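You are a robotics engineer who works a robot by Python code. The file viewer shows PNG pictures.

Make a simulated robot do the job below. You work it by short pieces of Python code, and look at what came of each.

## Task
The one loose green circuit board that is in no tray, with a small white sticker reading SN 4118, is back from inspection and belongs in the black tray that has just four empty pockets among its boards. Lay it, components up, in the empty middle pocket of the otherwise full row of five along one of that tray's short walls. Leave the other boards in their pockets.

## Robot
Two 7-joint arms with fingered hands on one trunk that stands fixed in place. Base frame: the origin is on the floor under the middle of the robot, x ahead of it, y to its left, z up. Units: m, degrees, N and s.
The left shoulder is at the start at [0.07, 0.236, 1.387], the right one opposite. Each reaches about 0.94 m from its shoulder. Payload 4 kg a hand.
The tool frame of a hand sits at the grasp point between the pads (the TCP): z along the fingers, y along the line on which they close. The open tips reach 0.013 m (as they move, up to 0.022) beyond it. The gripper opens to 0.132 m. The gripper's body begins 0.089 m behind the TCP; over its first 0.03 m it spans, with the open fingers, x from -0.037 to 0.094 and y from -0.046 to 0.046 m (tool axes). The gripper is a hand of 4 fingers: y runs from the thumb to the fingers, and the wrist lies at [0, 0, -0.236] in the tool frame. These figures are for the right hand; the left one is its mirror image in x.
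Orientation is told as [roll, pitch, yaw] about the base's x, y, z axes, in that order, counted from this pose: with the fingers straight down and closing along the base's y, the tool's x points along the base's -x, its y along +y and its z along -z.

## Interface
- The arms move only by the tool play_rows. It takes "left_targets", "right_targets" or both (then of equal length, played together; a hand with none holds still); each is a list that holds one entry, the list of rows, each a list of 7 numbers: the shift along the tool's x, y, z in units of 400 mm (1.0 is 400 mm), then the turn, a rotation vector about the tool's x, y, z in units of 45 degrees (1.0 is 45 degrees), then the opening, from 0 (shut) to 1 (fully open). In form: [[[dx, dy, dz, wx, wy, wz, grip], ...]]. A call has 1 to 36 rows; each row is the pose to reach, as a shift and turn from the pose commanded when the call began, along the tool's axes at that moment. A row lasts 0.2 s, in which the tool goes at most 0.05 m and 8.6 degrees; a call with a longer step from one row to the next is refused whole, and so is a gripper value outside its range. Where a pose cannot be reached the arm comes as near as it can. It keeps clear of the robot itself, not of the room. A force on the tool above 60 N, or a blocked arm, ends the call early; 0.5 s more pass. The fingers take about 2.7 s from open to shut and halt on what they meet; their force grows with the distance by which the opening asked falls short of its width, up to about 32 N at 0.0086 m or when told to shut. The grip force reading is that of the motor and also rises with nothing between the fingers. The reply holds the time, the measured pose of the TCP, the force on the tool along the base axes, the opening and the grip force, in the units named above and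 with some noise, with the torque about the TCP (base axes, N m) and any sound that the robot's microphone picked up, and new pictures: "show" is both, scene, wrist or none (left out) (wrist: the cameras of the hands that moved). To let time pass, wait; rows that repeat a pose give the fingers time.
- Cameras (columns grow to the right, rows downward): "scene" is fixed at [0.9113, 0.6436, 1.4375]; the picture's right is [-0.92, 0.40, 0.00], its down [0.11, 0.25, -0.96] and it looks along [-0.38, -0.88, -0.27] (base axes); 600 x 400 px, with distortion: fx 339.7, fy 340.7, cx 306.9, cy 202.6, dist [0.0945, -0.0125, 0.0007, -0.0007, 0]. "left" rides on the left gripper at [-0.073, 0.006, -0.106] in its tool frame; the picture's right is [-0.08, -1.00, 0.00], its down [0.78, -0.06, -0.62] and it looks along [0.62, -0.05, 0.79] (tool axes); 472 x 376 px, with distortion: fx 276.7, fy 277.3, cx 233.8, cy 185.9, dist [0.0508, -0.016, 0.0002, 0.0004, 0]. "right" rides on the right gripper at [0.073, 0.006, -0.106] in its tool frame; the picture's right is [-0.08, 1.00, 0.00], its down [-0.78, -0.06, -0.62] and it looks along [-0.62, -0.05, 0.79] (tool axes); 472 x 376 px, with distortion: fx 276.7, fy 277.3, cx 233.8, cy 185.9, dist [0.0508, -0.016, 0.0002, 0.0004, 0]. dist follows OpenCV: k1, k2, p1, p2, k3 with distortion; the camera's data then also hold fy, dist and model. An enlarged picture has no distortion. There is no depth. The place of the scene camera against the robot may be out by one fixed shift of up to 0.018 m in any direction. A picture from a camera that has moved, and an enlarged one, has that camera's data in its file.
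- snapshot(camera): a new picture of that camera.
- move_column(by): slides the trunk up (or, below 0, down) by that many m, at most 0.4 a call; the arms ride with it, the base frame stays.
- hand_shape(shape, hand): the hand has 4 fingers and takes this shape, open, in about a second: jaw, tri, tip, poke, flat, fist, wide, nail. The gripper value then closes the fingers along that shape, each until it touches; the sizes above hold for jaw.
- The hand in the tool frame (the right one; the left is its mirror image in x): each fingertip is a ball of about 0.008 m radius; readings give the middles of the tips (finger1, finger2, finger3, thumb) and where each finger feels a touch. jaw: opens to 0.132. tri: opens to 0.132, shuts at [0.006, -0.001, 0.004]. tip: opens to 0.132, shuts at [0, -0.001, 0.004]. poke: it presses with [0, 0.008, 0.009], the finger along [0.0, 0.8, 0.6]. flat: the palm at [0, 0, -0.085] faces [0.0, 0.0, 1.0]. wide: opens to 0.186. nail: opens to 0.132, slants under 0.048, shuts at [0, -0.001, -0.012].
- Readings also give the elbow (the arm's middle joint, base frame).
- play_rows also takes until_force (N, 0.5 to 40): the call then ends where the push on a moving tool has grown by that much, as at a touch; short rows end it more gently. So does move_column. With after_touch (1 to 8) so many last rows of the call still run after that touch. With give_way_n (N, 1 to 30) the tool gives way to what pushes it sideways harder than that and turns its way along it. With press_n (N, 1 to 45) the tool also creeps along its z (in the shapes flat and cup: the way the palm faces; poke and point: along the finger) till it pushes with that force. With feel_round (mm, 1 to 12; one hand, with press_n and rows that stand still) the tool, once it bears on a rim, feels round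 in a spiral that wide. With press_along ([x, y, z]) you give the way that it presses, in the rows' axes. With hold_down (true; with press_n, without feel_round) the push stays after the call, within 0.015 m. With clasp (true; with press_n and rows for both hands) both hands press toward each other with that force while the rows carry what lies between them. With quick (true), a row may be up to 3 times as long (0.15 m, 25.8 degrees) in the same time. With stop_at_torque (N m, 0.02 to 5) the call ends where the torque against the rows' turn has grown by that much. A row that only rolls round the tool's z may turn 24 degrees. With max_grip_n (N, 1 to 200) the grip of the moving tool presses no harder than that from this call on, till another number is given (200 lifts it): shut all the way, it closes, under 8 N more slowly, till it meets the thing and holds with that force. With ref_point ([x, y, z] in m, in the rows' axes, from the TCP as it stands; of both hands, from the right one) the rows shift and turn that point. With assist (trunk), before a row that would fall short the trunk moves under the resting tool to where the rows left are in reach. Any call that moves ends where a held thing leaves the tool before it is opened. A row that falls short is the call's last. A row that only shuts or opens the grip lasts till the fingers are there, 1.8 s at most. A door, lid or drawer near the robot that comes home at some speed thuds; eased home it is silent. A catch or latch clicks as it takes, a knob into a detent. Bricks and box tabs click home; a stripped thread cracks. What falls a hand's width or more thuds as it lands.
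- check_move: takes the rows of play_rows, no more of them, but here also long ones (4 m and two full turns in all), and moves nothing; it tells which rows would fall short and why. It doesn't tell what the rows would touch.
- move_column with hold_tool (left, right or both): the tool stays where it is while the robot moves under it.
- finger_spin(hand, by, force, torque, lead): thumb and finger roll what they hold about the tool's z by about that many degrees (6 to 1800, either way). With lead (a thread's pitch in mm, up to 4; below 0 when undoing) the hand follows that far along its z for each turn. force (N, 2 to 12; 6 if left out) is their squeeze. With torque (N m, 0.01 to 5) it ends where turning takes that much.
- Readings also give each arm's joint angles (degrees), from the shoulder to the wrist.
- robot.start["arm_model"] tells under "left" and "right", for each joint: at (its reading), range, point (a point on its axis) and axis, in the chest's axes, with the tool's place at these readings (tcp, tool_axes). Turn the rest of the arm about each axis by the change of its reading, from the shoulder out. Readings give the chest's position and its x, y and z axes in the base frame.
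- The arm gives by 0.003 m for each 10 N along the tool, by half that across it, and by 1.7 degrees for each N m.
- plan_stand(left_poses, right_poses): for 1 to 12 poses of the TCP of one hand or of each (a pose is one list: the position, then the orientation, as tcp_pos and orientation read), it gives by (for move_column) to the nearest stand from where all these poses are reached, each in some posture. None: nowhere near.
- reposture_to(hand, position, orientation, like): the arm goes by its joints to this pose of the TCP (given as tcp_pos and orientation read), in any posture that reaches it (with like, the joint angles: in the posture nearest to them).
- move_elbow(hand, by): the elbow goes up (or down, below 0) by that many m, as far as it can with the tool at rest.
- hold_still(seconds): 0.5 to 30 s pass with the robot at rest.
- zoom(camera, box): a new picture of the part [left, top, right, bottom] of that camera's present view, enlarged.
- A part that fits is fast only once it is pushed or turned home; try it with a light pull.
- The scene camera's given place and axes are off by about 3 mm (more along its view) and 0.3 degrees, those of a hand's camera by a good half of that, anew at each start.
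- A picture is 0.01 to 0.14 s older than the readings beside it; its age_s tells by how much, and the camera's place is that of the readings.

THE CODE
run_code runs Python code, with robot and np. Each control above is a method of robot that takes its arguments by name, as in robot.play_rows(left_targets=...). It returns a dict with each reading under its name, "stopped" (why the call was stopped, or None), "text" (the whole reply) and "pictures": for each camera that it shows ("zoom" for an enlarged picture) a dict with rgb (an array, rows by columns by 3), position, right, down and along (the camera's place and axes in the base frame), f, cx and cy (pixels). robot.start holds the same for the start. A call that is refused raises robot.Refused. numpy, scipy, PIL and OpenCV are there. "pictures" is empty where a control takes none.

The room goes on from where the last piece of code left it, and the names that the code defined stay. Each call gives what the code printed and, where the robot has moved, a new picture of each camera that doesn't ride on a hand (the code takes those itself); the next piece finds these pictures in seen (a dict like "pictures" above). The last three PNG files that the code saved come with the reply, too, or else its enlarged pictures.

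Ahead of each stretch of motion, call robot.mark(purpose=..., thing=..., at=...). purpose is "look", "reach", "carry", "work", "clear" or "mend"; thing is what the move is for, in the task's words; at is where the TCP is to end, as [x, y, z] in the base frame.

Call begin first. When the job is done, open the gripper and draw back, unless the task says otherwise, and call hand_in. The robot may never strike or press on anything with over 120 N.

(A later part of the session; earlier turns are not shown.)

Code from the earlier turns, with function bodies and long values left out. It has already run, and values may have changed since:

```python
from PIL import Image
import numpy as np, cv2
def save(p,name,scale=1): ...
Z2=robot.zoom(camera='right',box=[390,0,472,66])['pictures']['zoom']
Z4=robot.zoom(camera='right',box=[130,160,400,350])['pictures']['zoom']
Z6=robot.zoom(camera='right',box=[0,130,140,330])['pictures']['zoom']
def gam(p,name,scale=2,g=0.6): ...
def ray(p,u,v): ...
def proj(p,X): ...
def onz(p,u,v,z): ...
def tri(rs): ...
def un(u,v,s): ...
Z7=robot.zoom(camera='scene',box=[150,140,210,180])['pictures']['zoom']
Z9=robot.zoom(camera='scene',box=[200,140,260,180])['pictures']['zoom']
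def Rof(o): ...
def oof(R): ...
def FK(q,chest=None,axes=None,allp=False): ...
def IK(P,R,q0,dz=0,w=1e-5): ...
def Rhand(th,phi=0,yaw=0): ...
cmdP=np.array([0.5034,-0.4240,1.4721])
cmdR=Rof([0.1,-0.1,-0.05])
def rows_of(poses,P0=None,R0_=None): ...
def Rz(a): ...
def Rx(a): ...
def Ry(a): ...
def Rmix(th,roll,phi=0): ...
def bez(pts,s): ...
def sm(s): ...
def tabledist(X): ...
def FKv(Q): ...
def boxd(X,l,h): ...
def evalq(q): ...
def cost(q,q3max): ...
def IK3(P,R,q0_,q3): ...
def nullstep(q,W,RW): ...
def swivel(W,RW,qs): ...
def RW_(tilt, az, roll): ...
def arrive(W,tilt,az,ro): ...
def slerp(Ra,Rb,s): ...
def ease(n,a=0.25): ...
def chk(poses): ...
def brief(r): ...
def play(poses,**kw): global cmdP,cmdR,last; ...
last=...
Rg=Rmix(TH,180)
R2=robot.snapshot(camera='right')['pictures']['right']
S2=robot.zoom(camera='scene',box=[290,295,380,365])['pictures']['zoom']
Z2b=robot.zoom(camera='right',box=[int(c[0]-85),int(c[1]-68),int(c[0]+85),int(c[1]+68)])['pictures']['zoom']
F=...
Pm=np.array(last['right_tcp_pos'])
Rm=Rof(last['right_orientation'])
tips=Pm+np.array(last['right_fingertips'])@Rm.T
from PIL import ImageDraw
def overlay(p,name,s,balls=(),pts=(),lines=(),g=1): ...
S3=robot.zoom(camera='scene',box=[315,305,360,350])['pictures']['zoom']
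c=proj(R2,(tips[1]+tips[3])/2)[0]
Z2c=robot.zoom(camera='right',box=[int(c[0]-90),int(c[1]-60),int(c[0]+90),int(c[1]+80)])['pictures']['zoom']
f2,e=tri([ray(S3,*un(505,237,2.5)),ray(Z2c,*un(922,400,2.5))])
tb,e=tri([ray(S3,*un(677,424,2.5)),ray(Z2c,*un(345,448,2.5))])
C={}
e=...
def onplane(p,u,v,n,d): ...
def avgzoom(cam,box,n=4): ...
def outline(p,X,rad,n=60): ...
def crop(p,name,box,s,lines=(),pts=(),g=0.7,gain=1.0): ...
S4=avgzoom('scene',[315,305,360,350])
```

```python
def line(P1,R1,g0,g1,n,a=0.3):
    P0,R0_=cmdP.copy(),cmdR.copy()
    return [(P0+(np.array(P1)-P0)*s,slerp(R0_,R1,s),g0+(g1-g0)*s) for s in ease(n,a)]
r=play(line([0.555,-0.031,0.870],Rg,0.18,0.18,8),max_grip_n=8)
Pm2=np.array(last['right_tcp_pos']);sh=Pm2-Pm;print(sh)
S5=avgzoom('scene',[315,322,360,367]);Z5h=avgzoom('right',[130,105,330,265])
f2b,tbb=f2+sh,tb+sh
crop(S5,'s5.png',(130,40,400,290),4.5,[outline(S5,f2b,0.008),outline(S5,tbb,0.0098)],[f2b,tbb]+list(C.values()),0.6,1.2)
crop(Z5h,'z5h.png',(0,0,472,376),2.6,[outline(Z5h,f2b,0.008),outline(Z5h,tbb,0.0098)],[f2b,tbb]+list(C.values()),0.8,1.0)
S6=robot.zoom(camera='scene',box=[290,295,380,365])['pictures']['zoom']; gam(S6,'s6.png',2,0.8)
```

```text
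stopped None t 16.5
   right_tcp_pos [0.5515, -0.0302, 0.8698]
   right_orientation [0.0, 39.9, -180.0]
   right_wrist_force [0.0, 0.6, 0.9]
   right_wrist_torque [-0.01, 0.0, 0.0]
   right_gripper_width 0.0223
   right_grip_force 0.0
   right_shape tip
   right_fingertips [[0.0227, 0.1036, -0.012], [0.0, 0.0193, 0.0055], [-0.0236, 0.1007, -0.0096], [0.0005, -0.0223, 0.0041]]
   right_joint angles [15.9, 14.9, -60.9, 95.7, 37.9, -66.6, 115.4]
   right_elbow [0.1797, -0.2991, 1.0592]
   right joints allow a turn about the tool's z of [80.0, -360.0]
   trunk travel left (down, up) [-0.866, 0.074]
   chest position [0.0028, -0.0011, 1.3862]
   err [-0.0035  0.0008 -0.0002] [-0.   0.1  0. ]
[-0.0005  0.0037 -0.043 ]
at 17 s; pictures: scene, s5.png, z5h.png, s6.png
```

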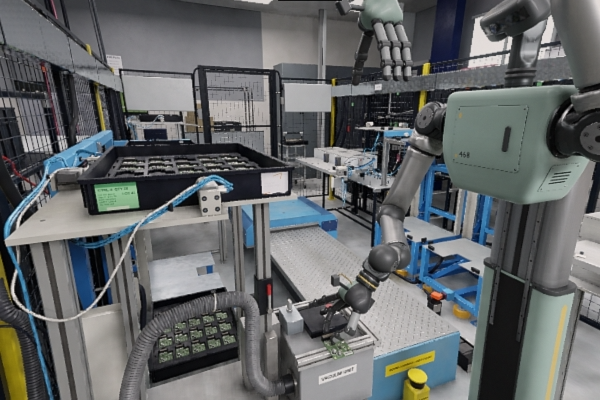

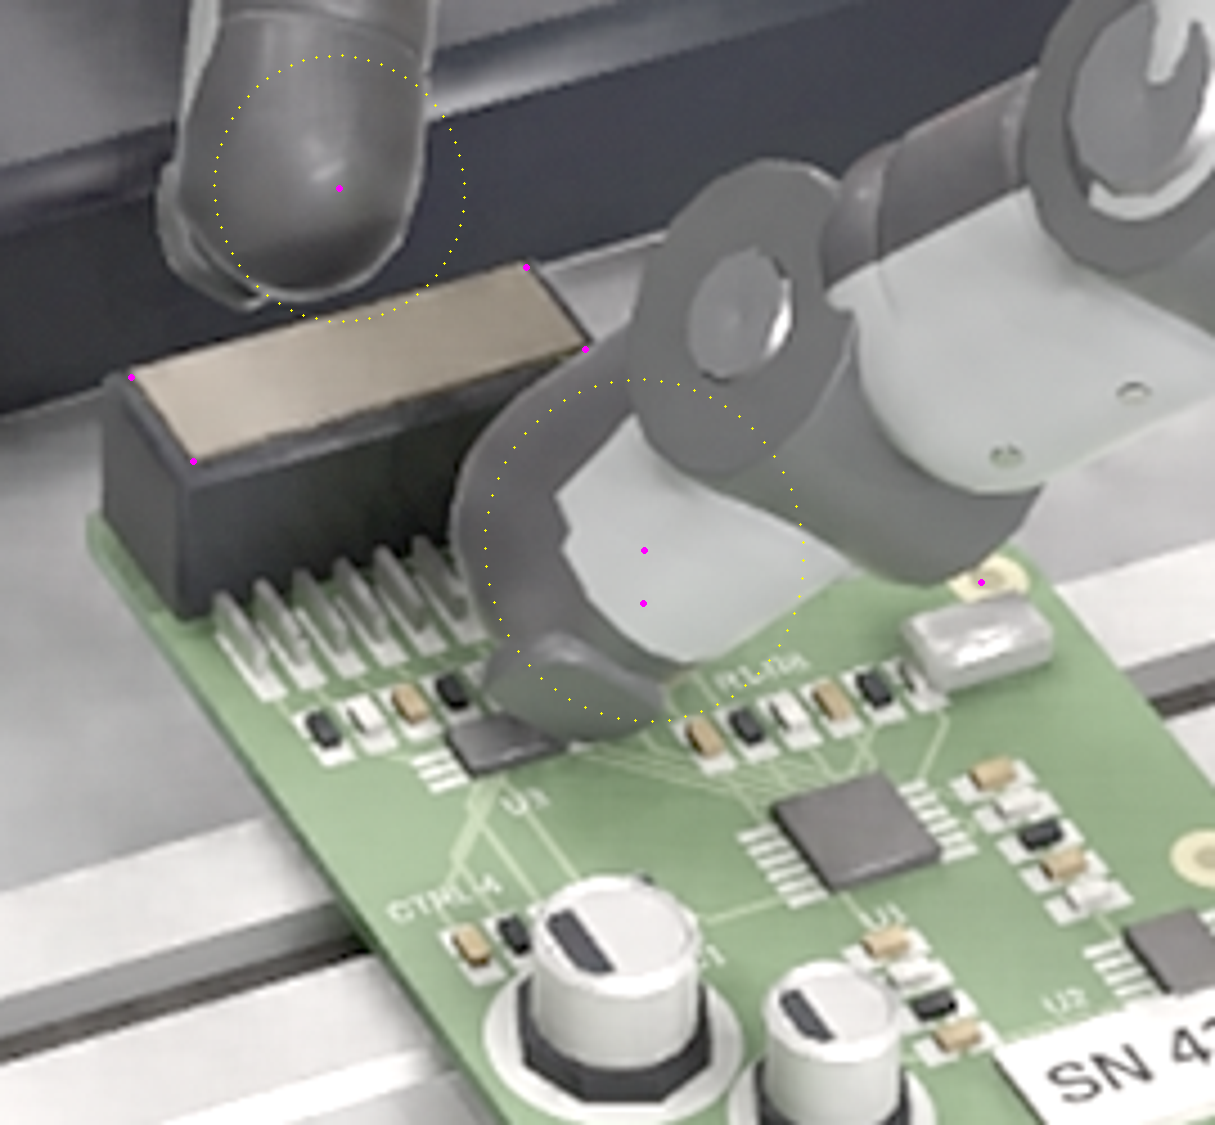

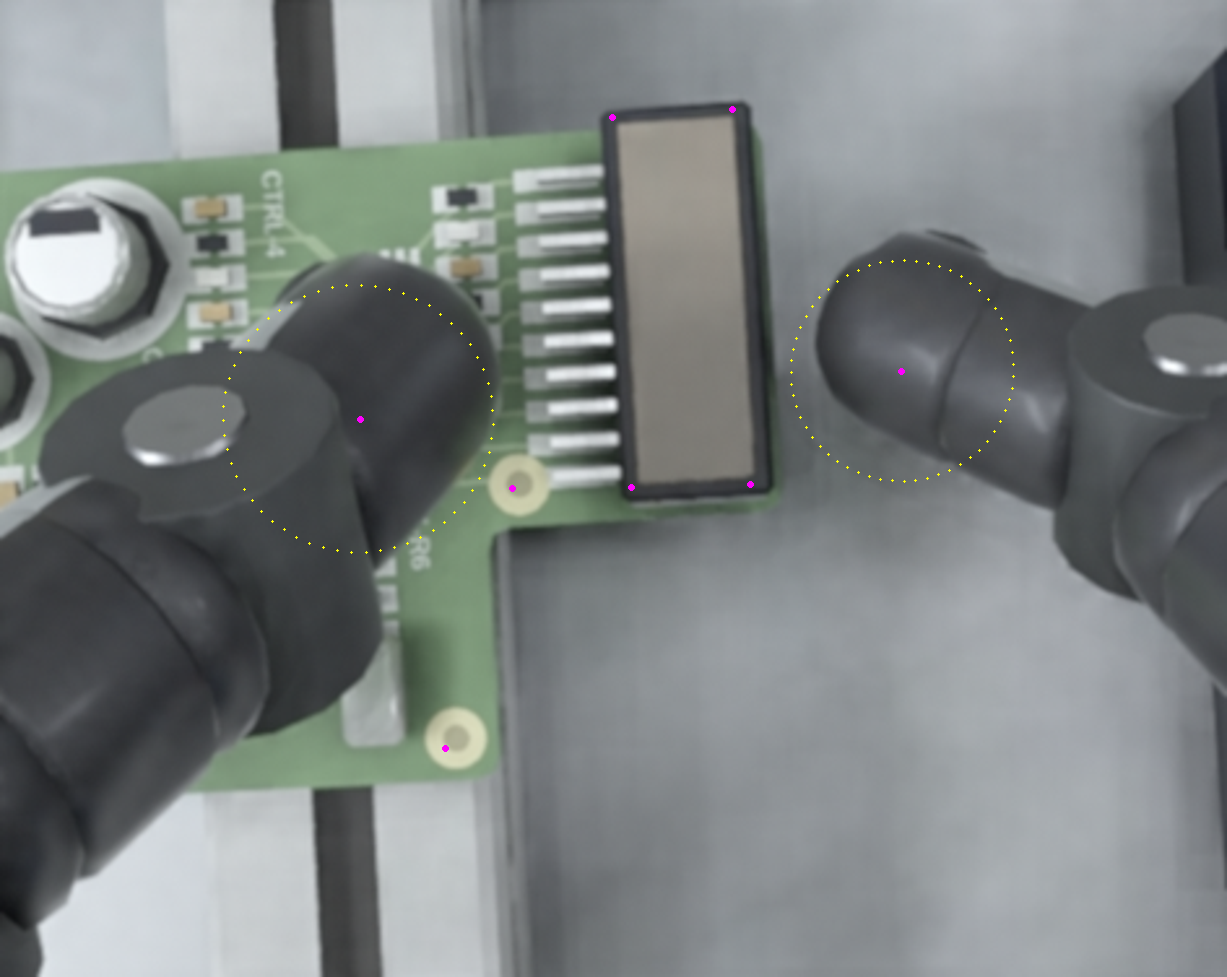

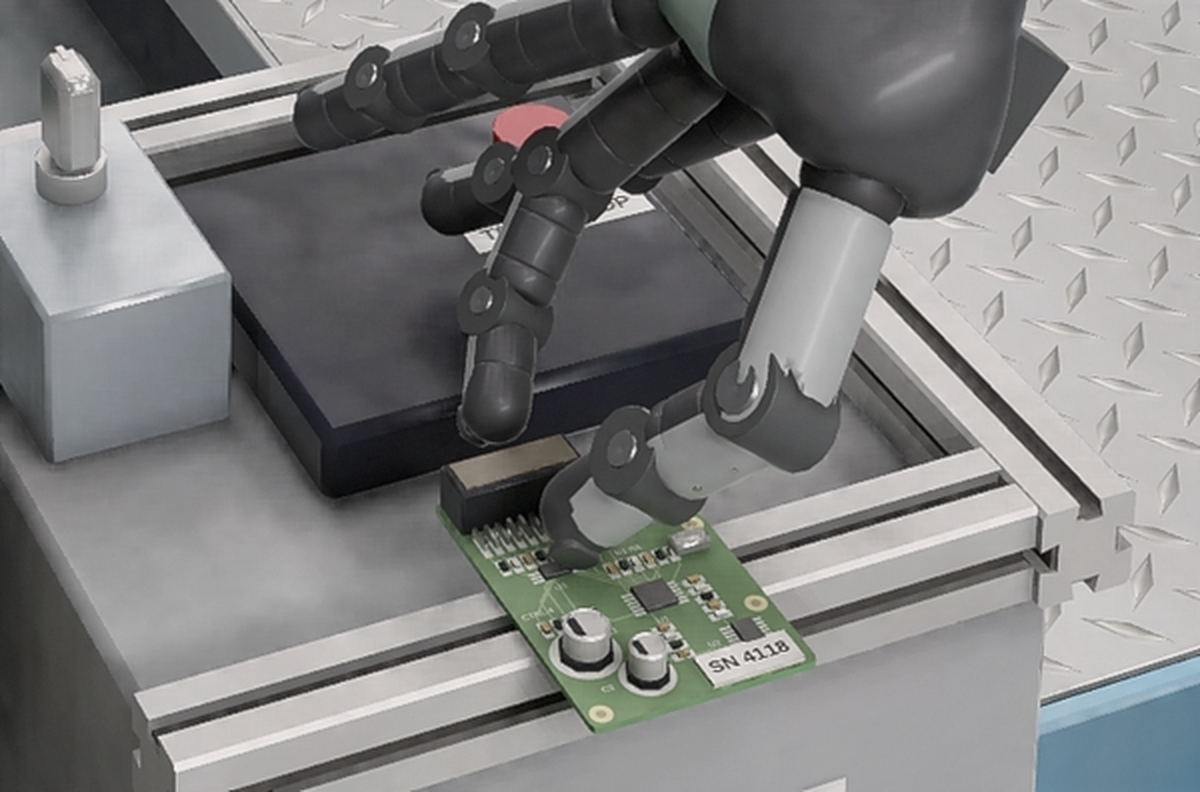

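```python
def uc(u,v,box,s): return (u+0.5)/s-0.5+box[0],(v+0.5)/s-0.5+box[1]
b5=(130,40)
for n,a,b in [('f2',(300,178),(920,340)),('th',(602,536),(369,385)),('t1',(132,377),(736,115)),('t2',(528,266),(755,480)),('t3',(587,345),(640,483)),('t4',(193,459),(618,122)),('B',(990,579),(456,738))]:
    X,e=tri([ray(S5,*uc(*a,b5,4.5)),ray(Z5h,*un(*b,2.6))]);print(n,X,np.round(e,4));C['n'+n]=X
# nail outline back-projected on the dorsal plane of the thumb
for ang in (25,35):
  for D in (0.007,0.009):
    n=Rg@np.array([0,-np.cos(np.radians(ang)),np.sin(np.radians(ang))])
    pts=np.array([onplane(S5,*uc(u,v,b5,4.5),n,n@C['nth']+D) for u,v in [(481,685),(500,712),(545,733),(590,740),(635,734),(663,708),(660,685),(570,640),(530,640)]])-C['nth']
    print(ang,D,'x_t',(pts@Rg)[:,0].min().round(4),(pts@Rg)[:,0].max().round(4),'lowest',pts[:,2].min().round(4),pts[pts[:,2].argmin()])
```

```text
f2 [ 0.555  -0.0525  0.8732] [0. 0.]
th [ 0.5542 -0.0124  0.874 ] [0. 0.]
t1 [ 0.5728 -0.0403  0.8718] [0.0001 0.0001]
t2 [ 0.5454 -0.0399  0.8724] [0.0003 0.0003]
t3 [ 0.5457 -0.0315  0.8723] [0.0003 0.0003]
t4 [ 0.5729 -0.0316  0.8719] [0. 0.]
B [ 0.5261 -0.0148  0.8606] [0.0008 0.0008]
25 0.007 x_t -0.0081 0.0046 lowest -0.0121 [ 0.002   0.0028 -0.0121]
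25 0.009 x_t -0.0056 0.0071 lowest -0.0098 [ 0.0034  0.0054 -0.0098]
35 0.007 x_t -0.0097 0.0038 lowest -0.014 [ 0.0009  0.0006 -0.014 ]
35 0.009 x_t -0.0066 0.0068 lowest -0.0112 [ 0.0026  0.0038 -0.0112]
at 17 s; pictures: none, as the robot has not moved
```

```python
P1=cmdP+[0,0,-0.0027]
r=play(line(P1,Rg,0.18,0.18,3)+[(P1,Rg,0.18)]*2,until_force=2.5)
print(r['text'])
S7=avgzoom('scene',[315,322,360,367],2)
crop(S7,'s7.png',(130,40,400,290),4.5,[],[C[k] for k in ('nt1','nt2','nt3','nt4','nB','nth','nf2')],0.6,1.2)
```

```text
stopped None t 18.5
   right_tcp_pos [0.5522, -0.0299, 0.8678]
   right_orientation [-0.1, 40.0, 179.9]
   right_wrist_force [0.0, 0.5, 2.0]
   right_mean force [-0.04, 0.27, 1.48]
   right_wrist_torque [0.06, 0.03, 0.03]
   right_gripper_width 0.0235
   right_grip_force 0.1
   right_shape tip
   right_fingertips [[0.0227, 0.1036, -0.012], [0.0, 0.0193, 0.0055], [-0.0236, 0.1007, -0.0096], [-0.0004, -0.0214, 0.0034]]
   right_touch [None, None, None, [-0.0059, -0.0241, 0.0137]]
   right_joint angles [15.6, 14.8, -60.8, 95.5, 37.7, -66.1, 115.5]
   right_elbow [0.1769, -0.2968, 1.0581]
   right joints allow a turn about the tool's z of [80.0, -360.0]
   trunk travel left (down, up) [-0.866, 0.074]
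   chest position [0.0027, -0.001, 1.3862]
   err [-0.0028  0.0011  0.0005] [ 0.0766 -0.0001 -0.0357]
t: 18.5
left_tcp_pos: [0.4858, 0.0092, 1.4942]
left_orientation: [0.1, 0.1, -0.2]
left_wrist_force: [-0.3, -1.0, -0.5]
left_mean force: [0.0, 0.16, 0.11]
left_wrist_torque: [-0.03, -0.03, -0.01]
left_gripper_width: 0.1319
left_grip_force: 0.1
left_shape: jaw
left_fingertips: [[-0.0229, 0.0741, 0.0047], [0.0001, 0.0737, 0.0052], [0.0232, 0.0745, 0.0049], [-0.0004, -0.076, 0.0038]]
left_joint angles: [163.2, -13.0, -144.7, 68.7, -68.1, 90.5, -120.8]
left_elbow: [0.192, 0.1387, 1.699]
right_tcp_pos: [0.5522, -0.0299, 0.8678]
right_orientation: [-0.1, 40.0, 179.9]
right_wrist_force: [0.0, 0.5, 2.0]
right_mean force: [-0.04, 0.27, 1.48]
right_wrist_torque: [0.06, 0.03, 0.03]
right_gripper_width: 0.0235
right_grip_force: 0.1
right_shape: tip
right_fingertips: [[0.0227, 0.1036, -0.012], [0.0, 0.0193, 0.0055], [-0.0236, 0.1007, -0.0096], [-0.0004, -0.0214, 0.0034]]
right_touch: [-, -, -, [-0.0059, -0.0241, 0.0137]]
right_joint angles: [15.6, 14.8, -60.8, 95.5, 37.7, -66.1, 115.5]
right_elbow: [0.1769, -0.2968, 1.0581]
right joints allow a turn about the tool's z of: [80.0, -360.0]
trunk travel left (down, up): [-0.866, 0.074]
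chest position: [0.0027, -0.001, 1.3862]
chest axes: [[1.0, 0.0, -0.0026], [0.0, 1.0, 0.0005], [0.0026, -0.0005, 1.0]]
at 19 s; pictures: scene, s7.png
```

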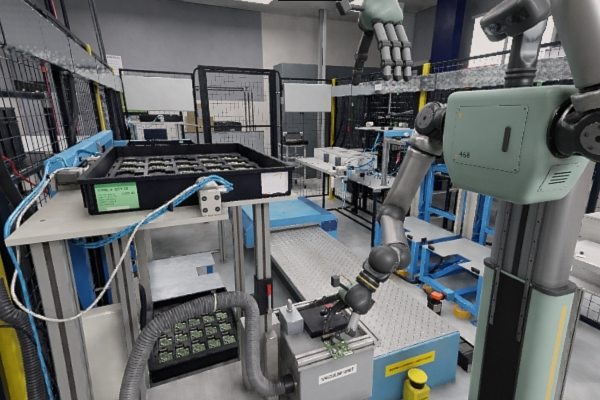

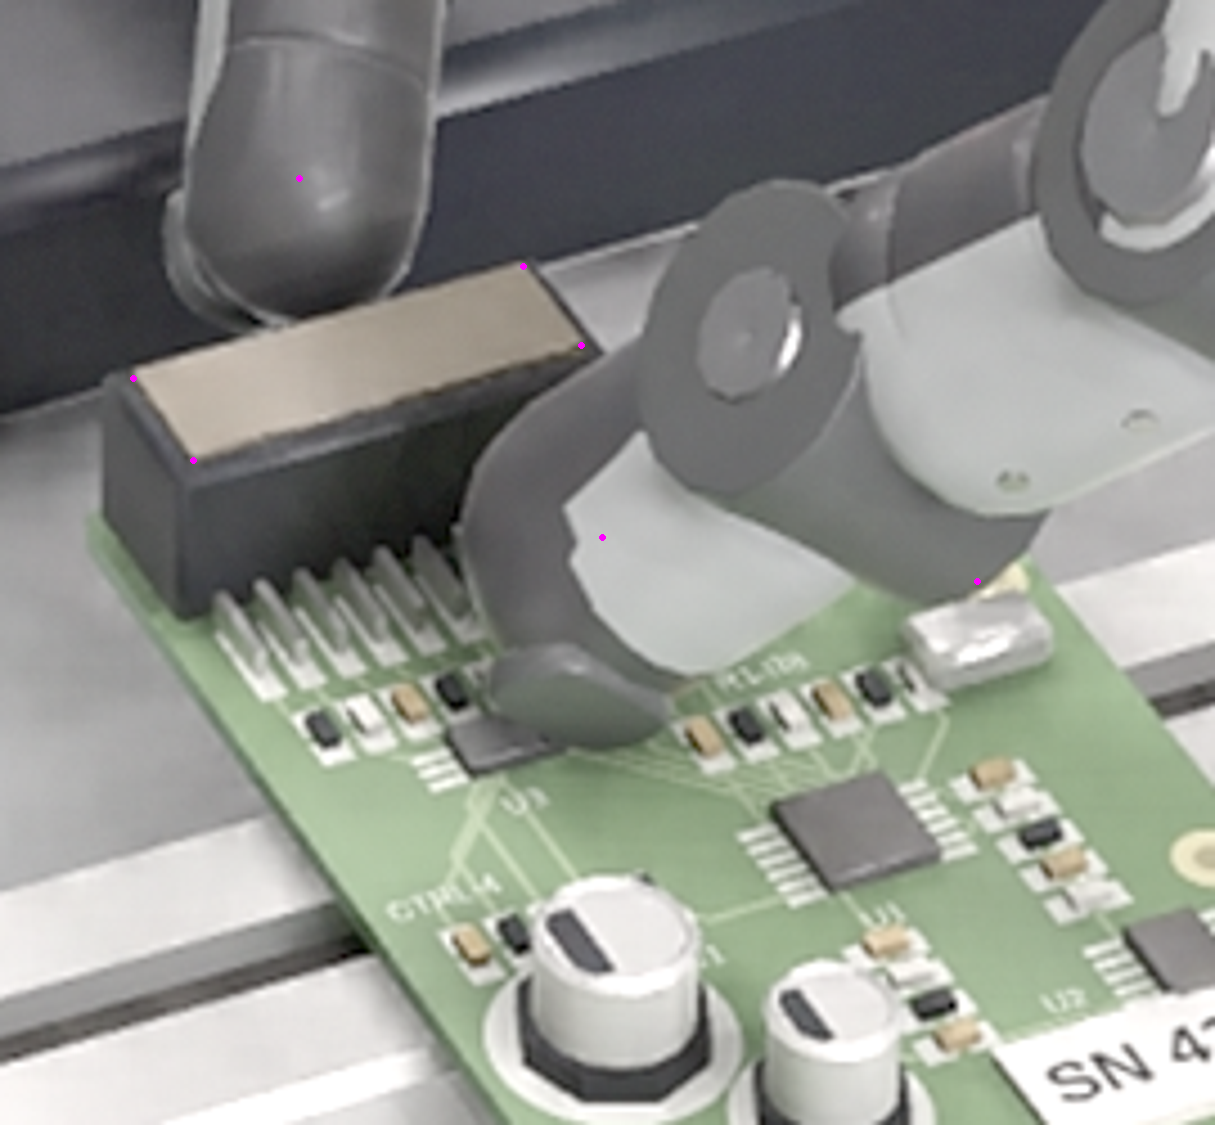

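```python
P1=cmdP+[0,0.002,0.0005]
rows=line(P1,Rg,0.18,0.08,5,0.2)+[(P1,Rg,0.04),(P1,Rg,0.0),(P1,Rg,0.0),(P1,Rg,0.0)]
r=play(rows,max_grip_n=7)
S8=avgzoom('scene',[315,322,360,367],2);Z8h=avgzoom('right',[110,95,330,271],2)
crop(S8,'s8.png',(100,20,500,396),3,[],[C[k] for k in ('nt1','nt2','nt3','nt4','nB')],0.6,1.2)
crop(Z8h,'z8h.png',(0,0,472,376),2.6,[],[C[k] for k in ('nt1','nt2','nt3','nt4','nB')],0.8,1.0)
```

```text
stopped None t 21.0
   right_tcp_pos [0.553, -0.0277, 0.8671]
   right_orientation [-0.1, 40.0, 179.9]
   right_wrist_force [-0.2, 0.0, 1.0]
   right_mean force [-0.06, -0.26, 0.68]
   right_wrist_torque [0.02, 0.02, -0.01]
   right_gripper_width 0.0141
   right_grip_force 3.3
   right_shape tip
   right_fingertips [[0.0221, 0.0898, -0.0034], [0.0004, 0.0119, 0.0039], [-0.0224, 0.0923, -0.0042], [-0.0006, -0.0145, 0.0022]]
   right_touch [None, [0.0004, 0.0056, 0.0053], None, [-0.0025, -0.0104, 0.0056]]
   right_joint angles [15.8, 14.5, -60.8, 95.2, 37.8, -66.1, 115.4]
   right_elbow [0.1784, -0.2961, 1.0569]
   right joints allow a turn about the tool's z of [80.0, -360.0]
   trunk travel left (down, up) [-0.866, 0.074]
   chest position [0.0027, -0.001, 1.3862]
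   err [-0.002   0.0013 -0.0007] [ 0.0766 -0.0001 -0.0357]
at 21 s; pictures: scene, s8.png, z8h.png
```

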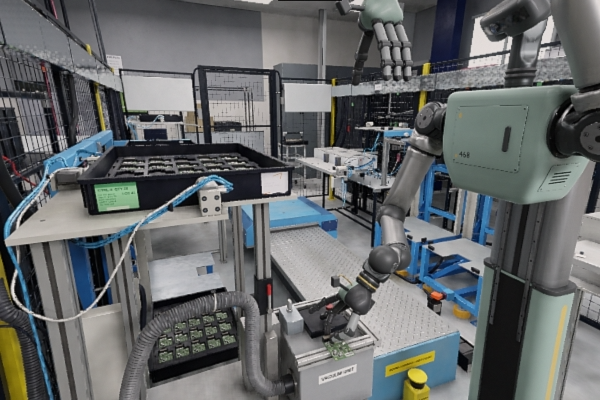

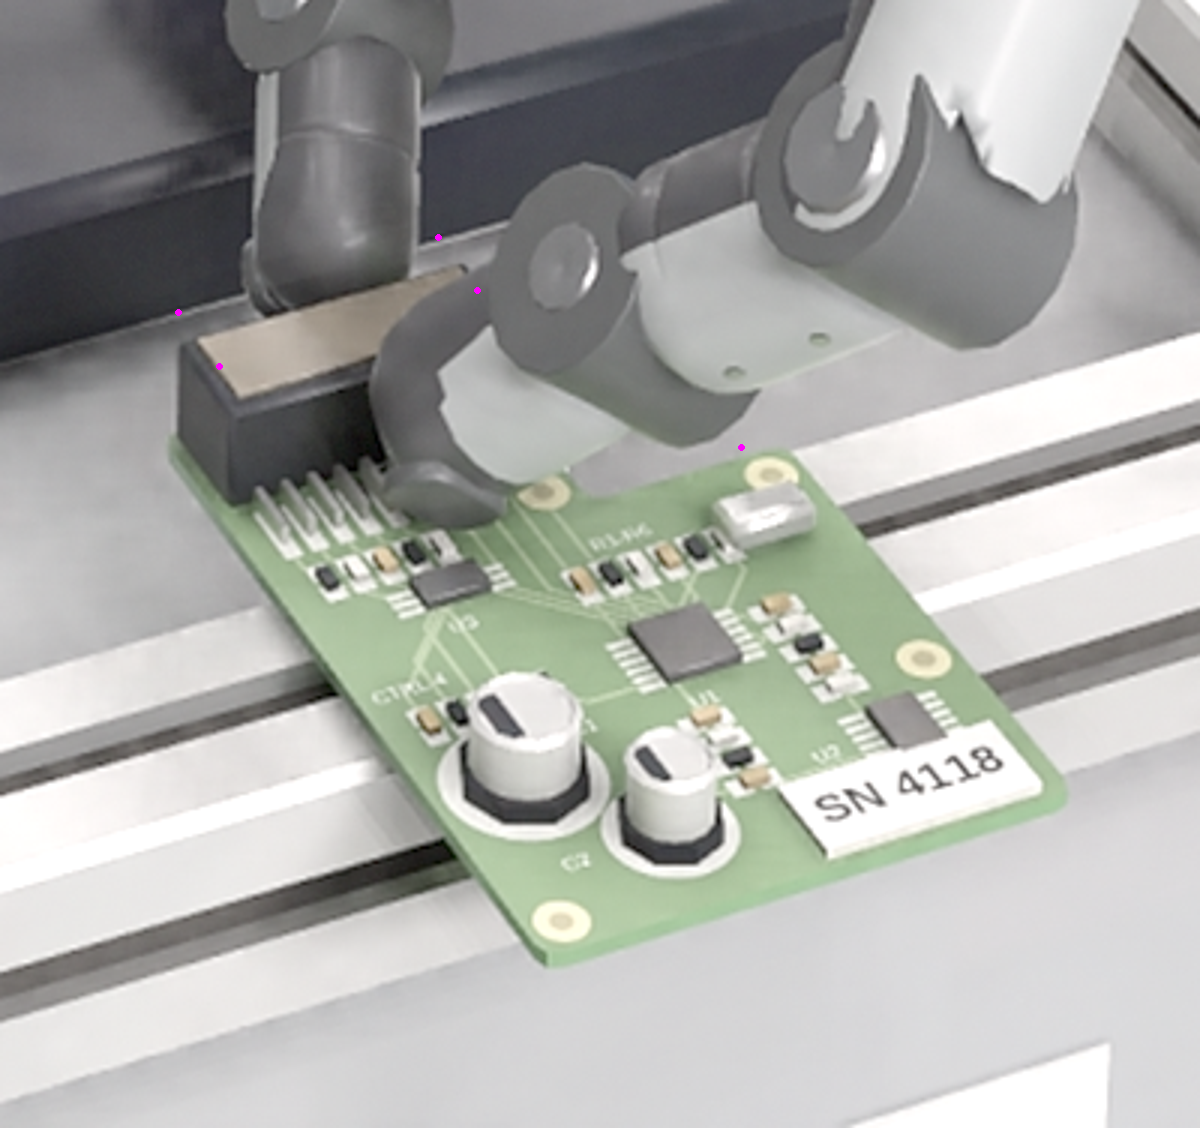

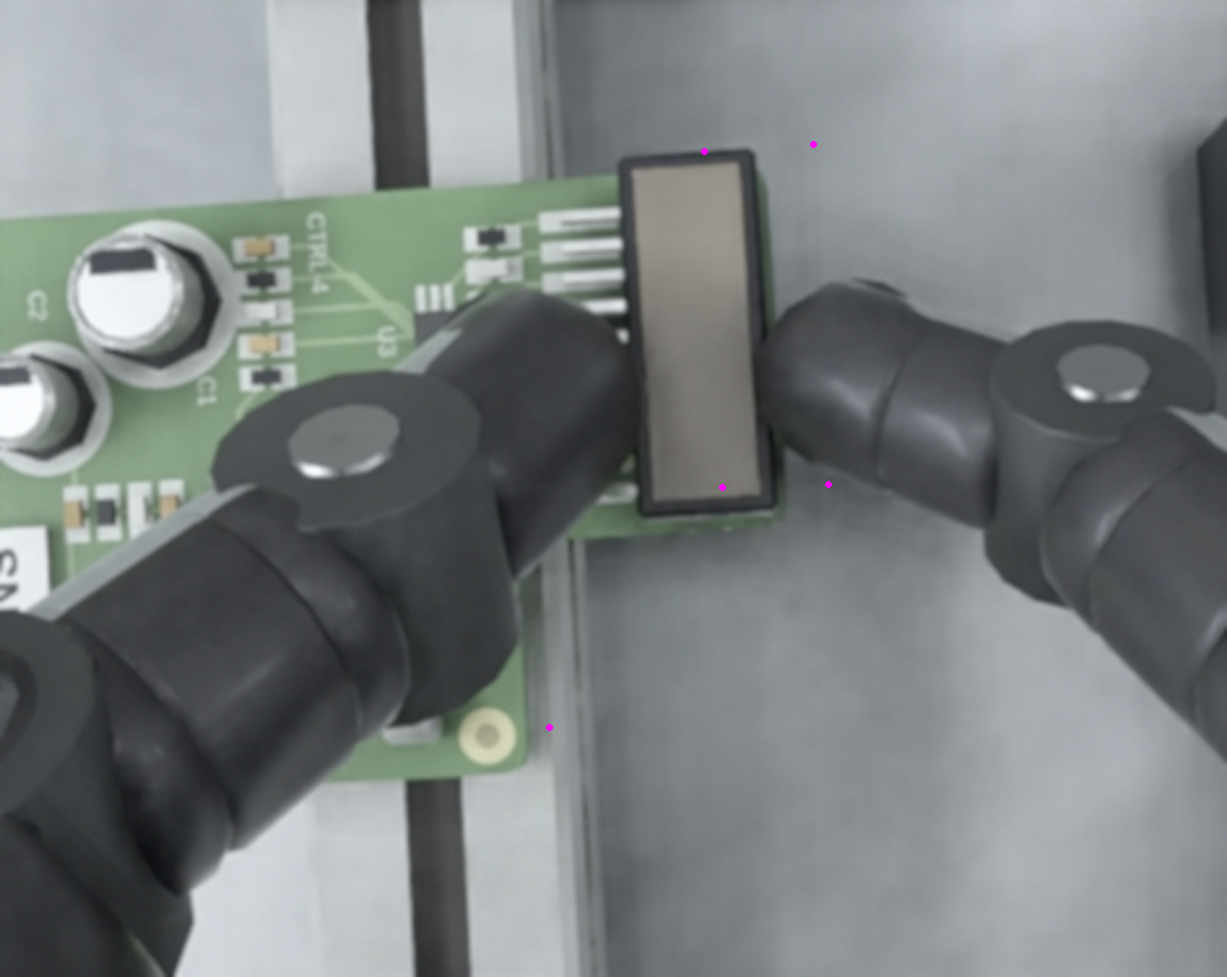

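```python
robot.mark(purpose='carry',thing='circuit board SN 4118',at=[0.845,-0.525,1.297])
rows=[(cmdP.copy(),Rg,0.0)]*2+line(cmdP+[0,0,0.012],Rg,0,0,4,0.3)
r=play(rows,max_grip_n=8)
S9=avgzoom('scene',[315,318,360,363],2);Z9h=avgzoom('right',[110,95,330,271],2)
crop(S9,'s9.png',(100,20,500,396),3,[],[],0.6,1.2)
crop(Z9h,'z9h.png',(0,0,472,376),2.6,[],[],0.8,1.0)
```

```text
stopped None t 22.7
   right_tcp_pos [0.5515, -0.0275, 0.8782]
   right_orientation [-0.1, 40.0, -180.0]
   right_wrist_force [-0.2, 0.2, 1.1]
   right_wrist_torque [-0.03, -0.01, -0.01]
   right_gripper_width 0.0116
   right_grip_force 3.9
   right_shape tip
   right_fingertips [[0.0239, 0.089, -0.0024], [-0.0004, 0.0099, 0.0041], [-0.0226, 0.089, -0.002], [-0.0006, -0.0145, 0.0022]]
   right_touch [None, [-0.0003, 0.0037, 0.0051], None, [-0.0024, -0.0082, 0.0075]]
   right_joint angles [16.7, 14.9, -61.7, 96.9, 39.5, -68.1, 114.4]
   right_elbow [0.1834, -0.2961, 1.0607]
   right joints allow a turn about the tool's z of [80.0, -360.0]
   trunk travel left (down, up) [-0.866, 0.074]
   chest position [0.0028, -0.0011, 1.3862]
   err [-0.0035  0.0015 -0.0016] [0.0766 0.     0.0643]
at 23 s; pictures: scene, s9.png, z9h.png
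```

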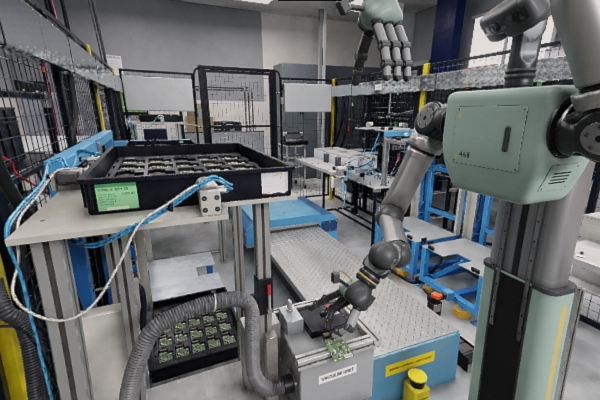

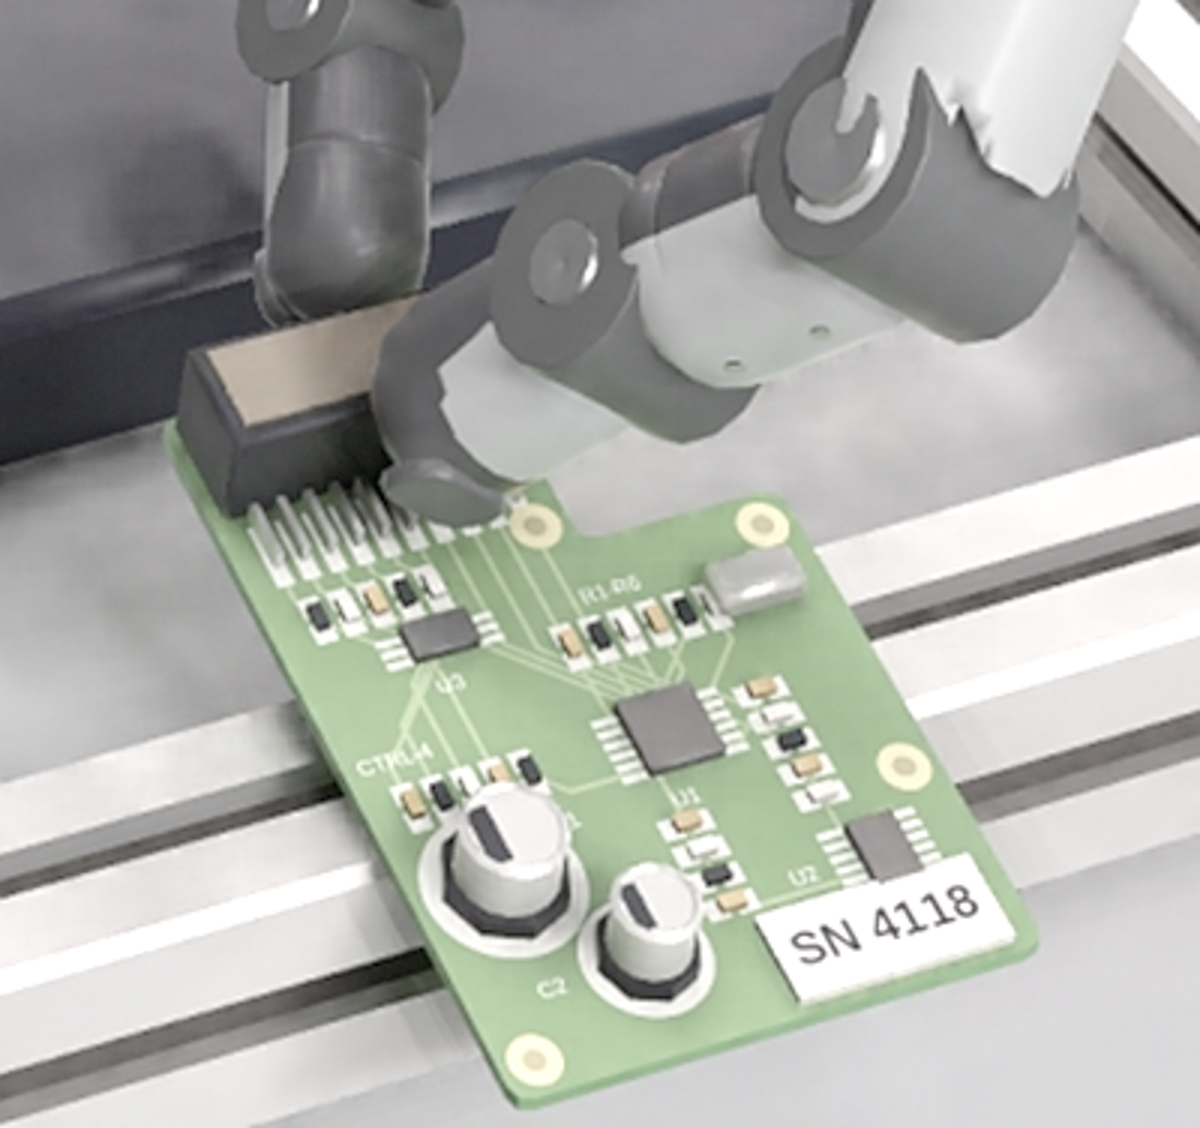

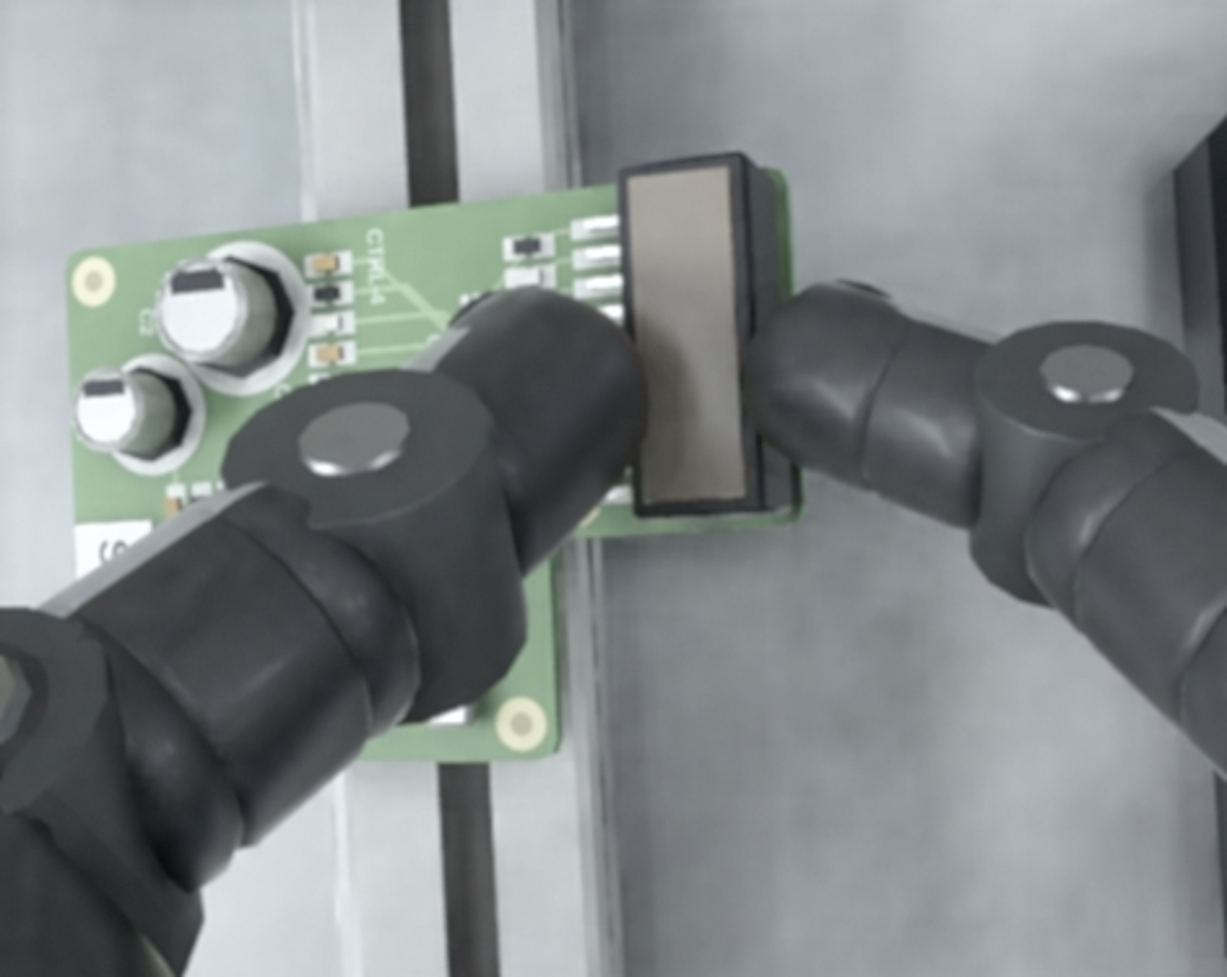

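```python
b9=(100,20)
for n,a,b in [('D',(534,1060),(92,281)),('B',(762,524),(522,723)),('t1',(205,352),(728,166)),('t4',(246,425),(627,176)),('corner',(520,1102),(65,252))]:
    X,e=tri([ray(S9,*uc(*a,b9,3)),ray(Z9h,*un(*b,2.6))]);print(n,X,np.round(e,4))
print('flat before lift')
for n,a,b in [('B',(771,474),(487,736)),('t1',(197,339),(741,161)),('t4',(238,397),(632,168))]:
    X,e=tri([ray(S8,*uc(*a,b9,3)),ray(Z8h,*un(*b,2.6))]);print(n,X,np.round(e,4))
for u in (268,366,421,513,545): print('rail',onz(Z8h,*un(u,10,2.6),0.859))
for u in (296,401,451,541,566): print('rail',onz(Z9h,*un(u,10,2.6),0.859))
```

```text
D [0.5723 0.0321 0.8548] [0.0005 0.0005]
B [ 0.5263 -0.0107  0.8665] [0. 0.]
t1 [ 0.5726 -0.0332  0.8832] [0.0011 0.0011]
t4 [ 0.5727 -0.0248  0.8812] [0.0009 0.0009]
corner [0.5755 0.0352 0.8539] [0.0004 0.0004]
flat before lift
B [ 0.5258 -0.0095  0.8613] [0.0001 0.0001]
t1 [ 0.5726 -0.035   0.8721] [0.0009 0.0009]
t4 [ 0.5726 -0.0261  0.872 ] [0.0008 0.0008]
rail [0.592  0.0075 0.859 ]
rail [ 0.5913 -0.0014  0.859 ]
rail [ 0.5909 -0.0064  0.859 ]
rail [ 0.5903 -0.0148  0.859 ]
rail [ 0.5901 -0.0177  0.859 ]
rail [0.5962 0.0089 0.859 ]
rail [ 0.5954 -0.0015  0.859 ]
rail [ 0.595  -0.0064  0.859 ]
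rail [ 0.5943 -0.0152  0.859 ]
rail [ 0.5941 -0.0176  0.859 ]
at 23 s; pictures: none, as the robot has not moved
```

```python
robot.mark(purpose='mend',thing='circuit board SN 4118',at=[0.555,-0.035,0.869])
P0=cmdP.copy()
rows=[(P0+[0,-0.006*min(1,s*1.3),-0.0105*s],Rg,0.0) for s in ease(6,0.3)]
r=play(rows)
S10=avgzoom('scene',[315,322,360,367],2);Z10h=avgzoom('right',[90,95,310,271],2)
crop(S10,'s10.png',(100,20,500,396),3,[],[C[k] for k in ('nt1','nt2','nt3','nt4','nB')],0.6,1.2)
crop(Z10h,'z10h.png',(0,0,472,376),2.6,[],[C[k] for k in ('nt1','nt2','nt3','nt4','nB')],0.8,1.0)
```

```text
stopped None t 24.3
   right_tcp_pos [0.5526, -0.0353, 0.8686]
   right_orientation [0.0, 40.0, 180.0]
   right_wrist_force [0.0, -0.6, 0.8]
   right_wrist_torque [-0.03, -0.01, -0.02]
   right_gripper_width 0.0069
   right_grip_force 3.7
   right_shape tip
   right_fingertips [[0.023, 0.0878, -0.0027], [0.0004, 0.0076, 0.0044], [-0.022, 0.0927, -0.004], [0.0, -0.0114, 0.0021]]
   right_touch [None, [-0.0028, 0.0049, 0.0123], None, [-0.0037, -0.0057, 0.0082]]
   right_joint angles [15.1, 15.1, -59.9, 96.1, 37.7, -66.1, 114.8]
   right_elbow [0.1758, -0.3006, 1.0606]
   right joints allow a turn about the tool's z of [80.0, -360.0]
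   trunk travel left (down, up) [-0.866, 0.074]
   chest position [0.0028, -0.0011, 1.3862]
   err [-0.0024 -0.0003 -0.0007] [-0.  0. -0.]
at 24 s; pictures: scene, s10.png, z10h.png
```

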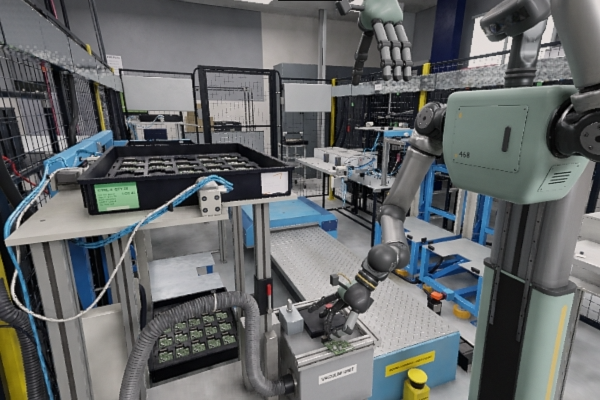

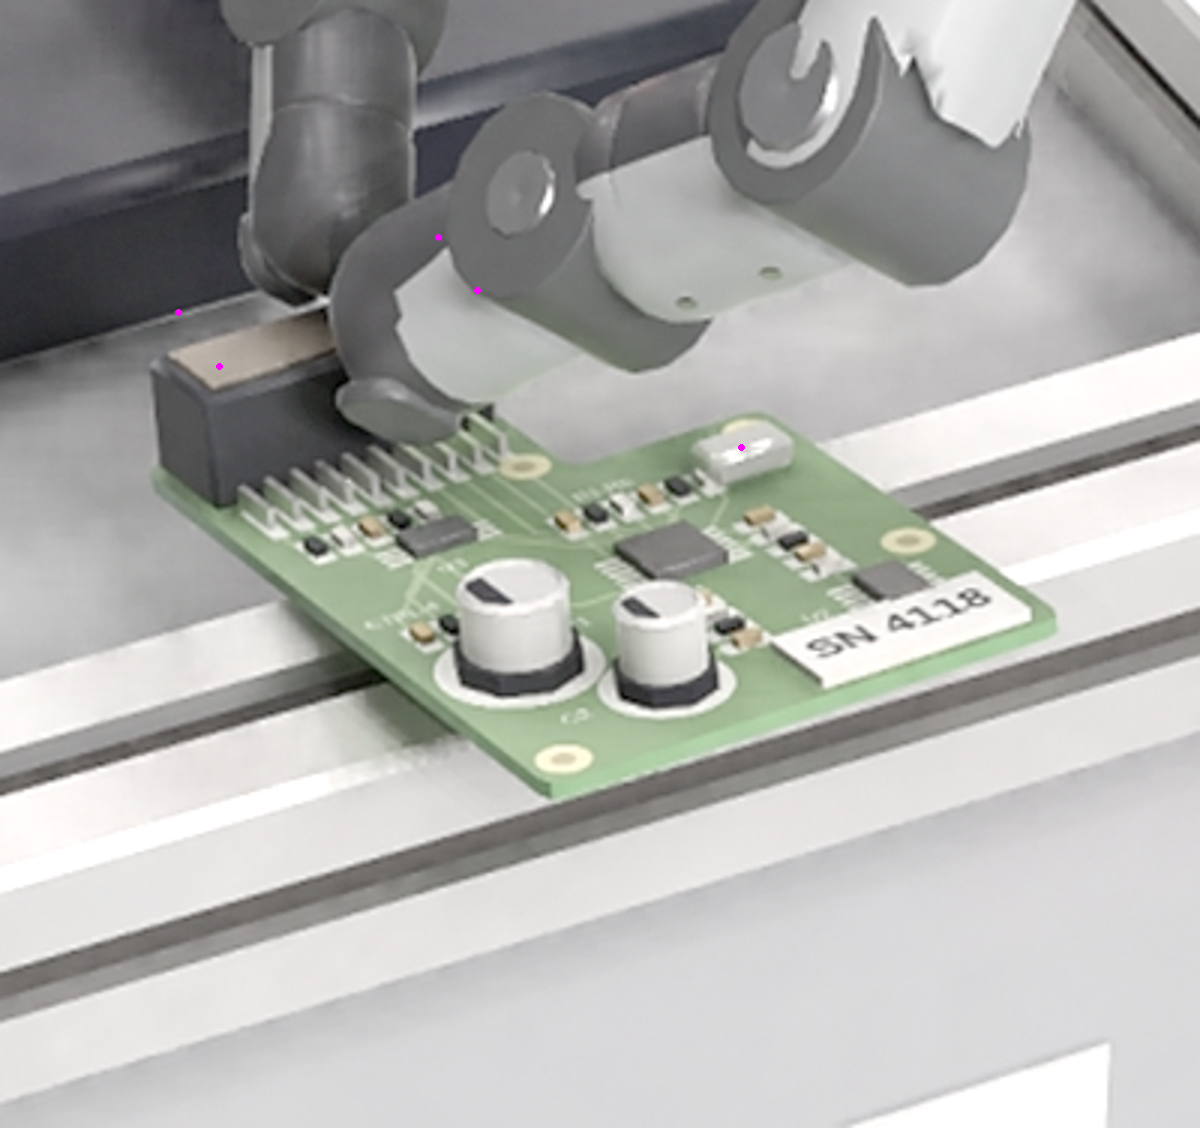

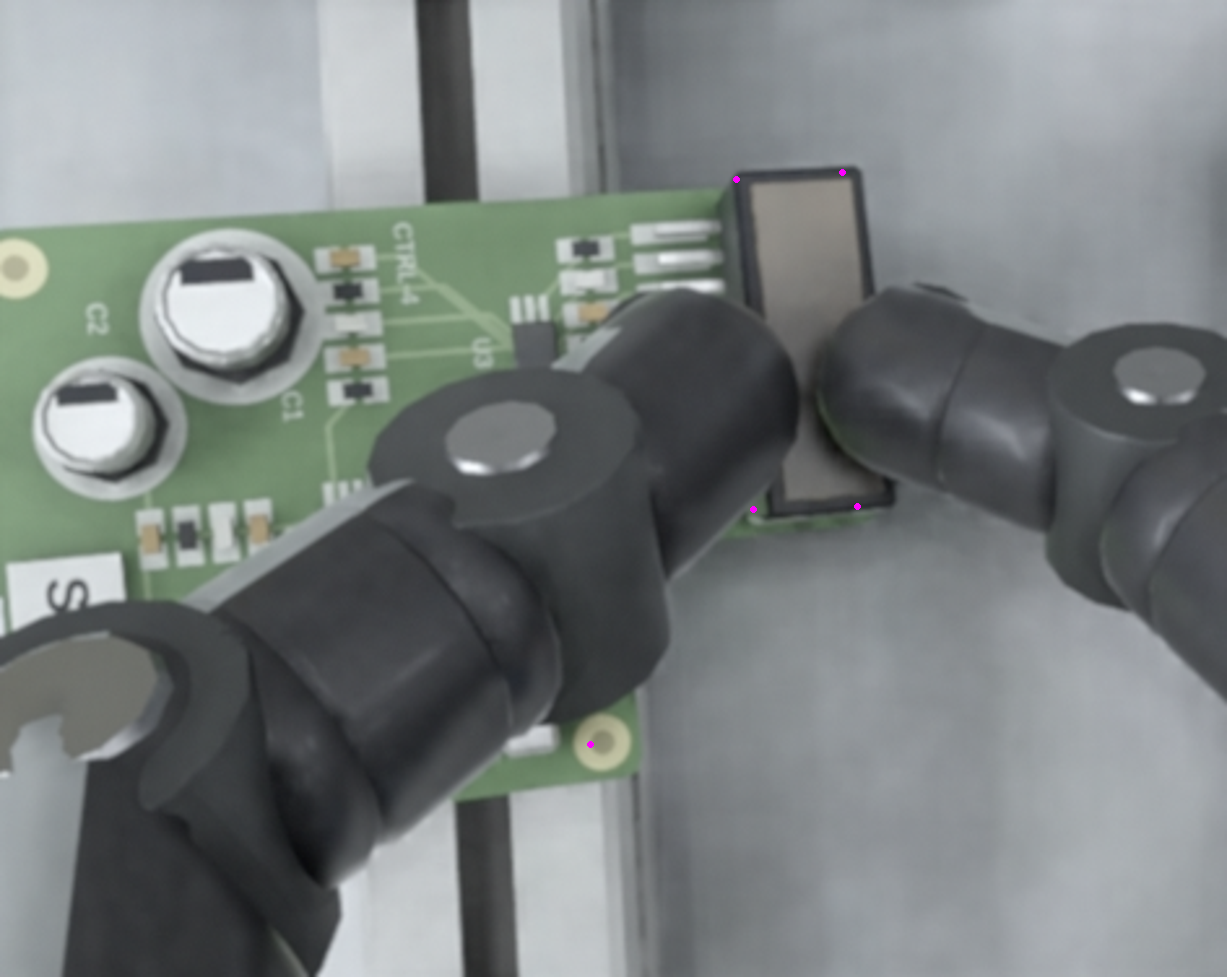

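```python
crop(Z6,'z6b.png',(170,90,472,376),4,[],[],0.55,1.2)
crop(Z4,'z4b.png',(0,40,240,376),3.5,[],[],0.5,1.25)
for n,(u,v) in dict(j1=(460,262),j2=(657,715),notch=(692,531),tabc=(722,548),XY=(897,540)).items(): print(n,onz(Z6,*un(u,v,2),1.280))
for n,(u,v) in dict(r1=(388,262),r2=(610,750),r0=(372,238)).items(): print(n,onz(Z6,*un(u,v,2),1.3137))
print('scene: junction',onz(Z9,*un(738,250,2),1.280),onz(Z7,*un(0,323,2),1.280),'inner rim',onz(Z9,*un(750,66,2),1.3137))
```

```text
j1 [ 0.6736 -0.5997  1.28  ]
j2 [ 1.0146 -0.6003  1.28  ]
notch [ 0.8443 -0.5464  1.28  ]
tabc [ 0.8587 -0.5348  1.28  ]
XY [ 0.8589 -0.4513  1.28  ]
r1 [ 0.6442 -0.6029  1.3137]
r2 [ 0.9833 -0.6125  1.3137]
r0 [ 0.6338 -0.6042  1.3137]
scene: junction [ 0.6496 -0.5983  1.28  ] [ 0.9357 -0.6091  1.28  ] inner rim [ 0.6464 -0.5943  1.3137]
at 24 s; pictures: z6b.png, z4b.png
```

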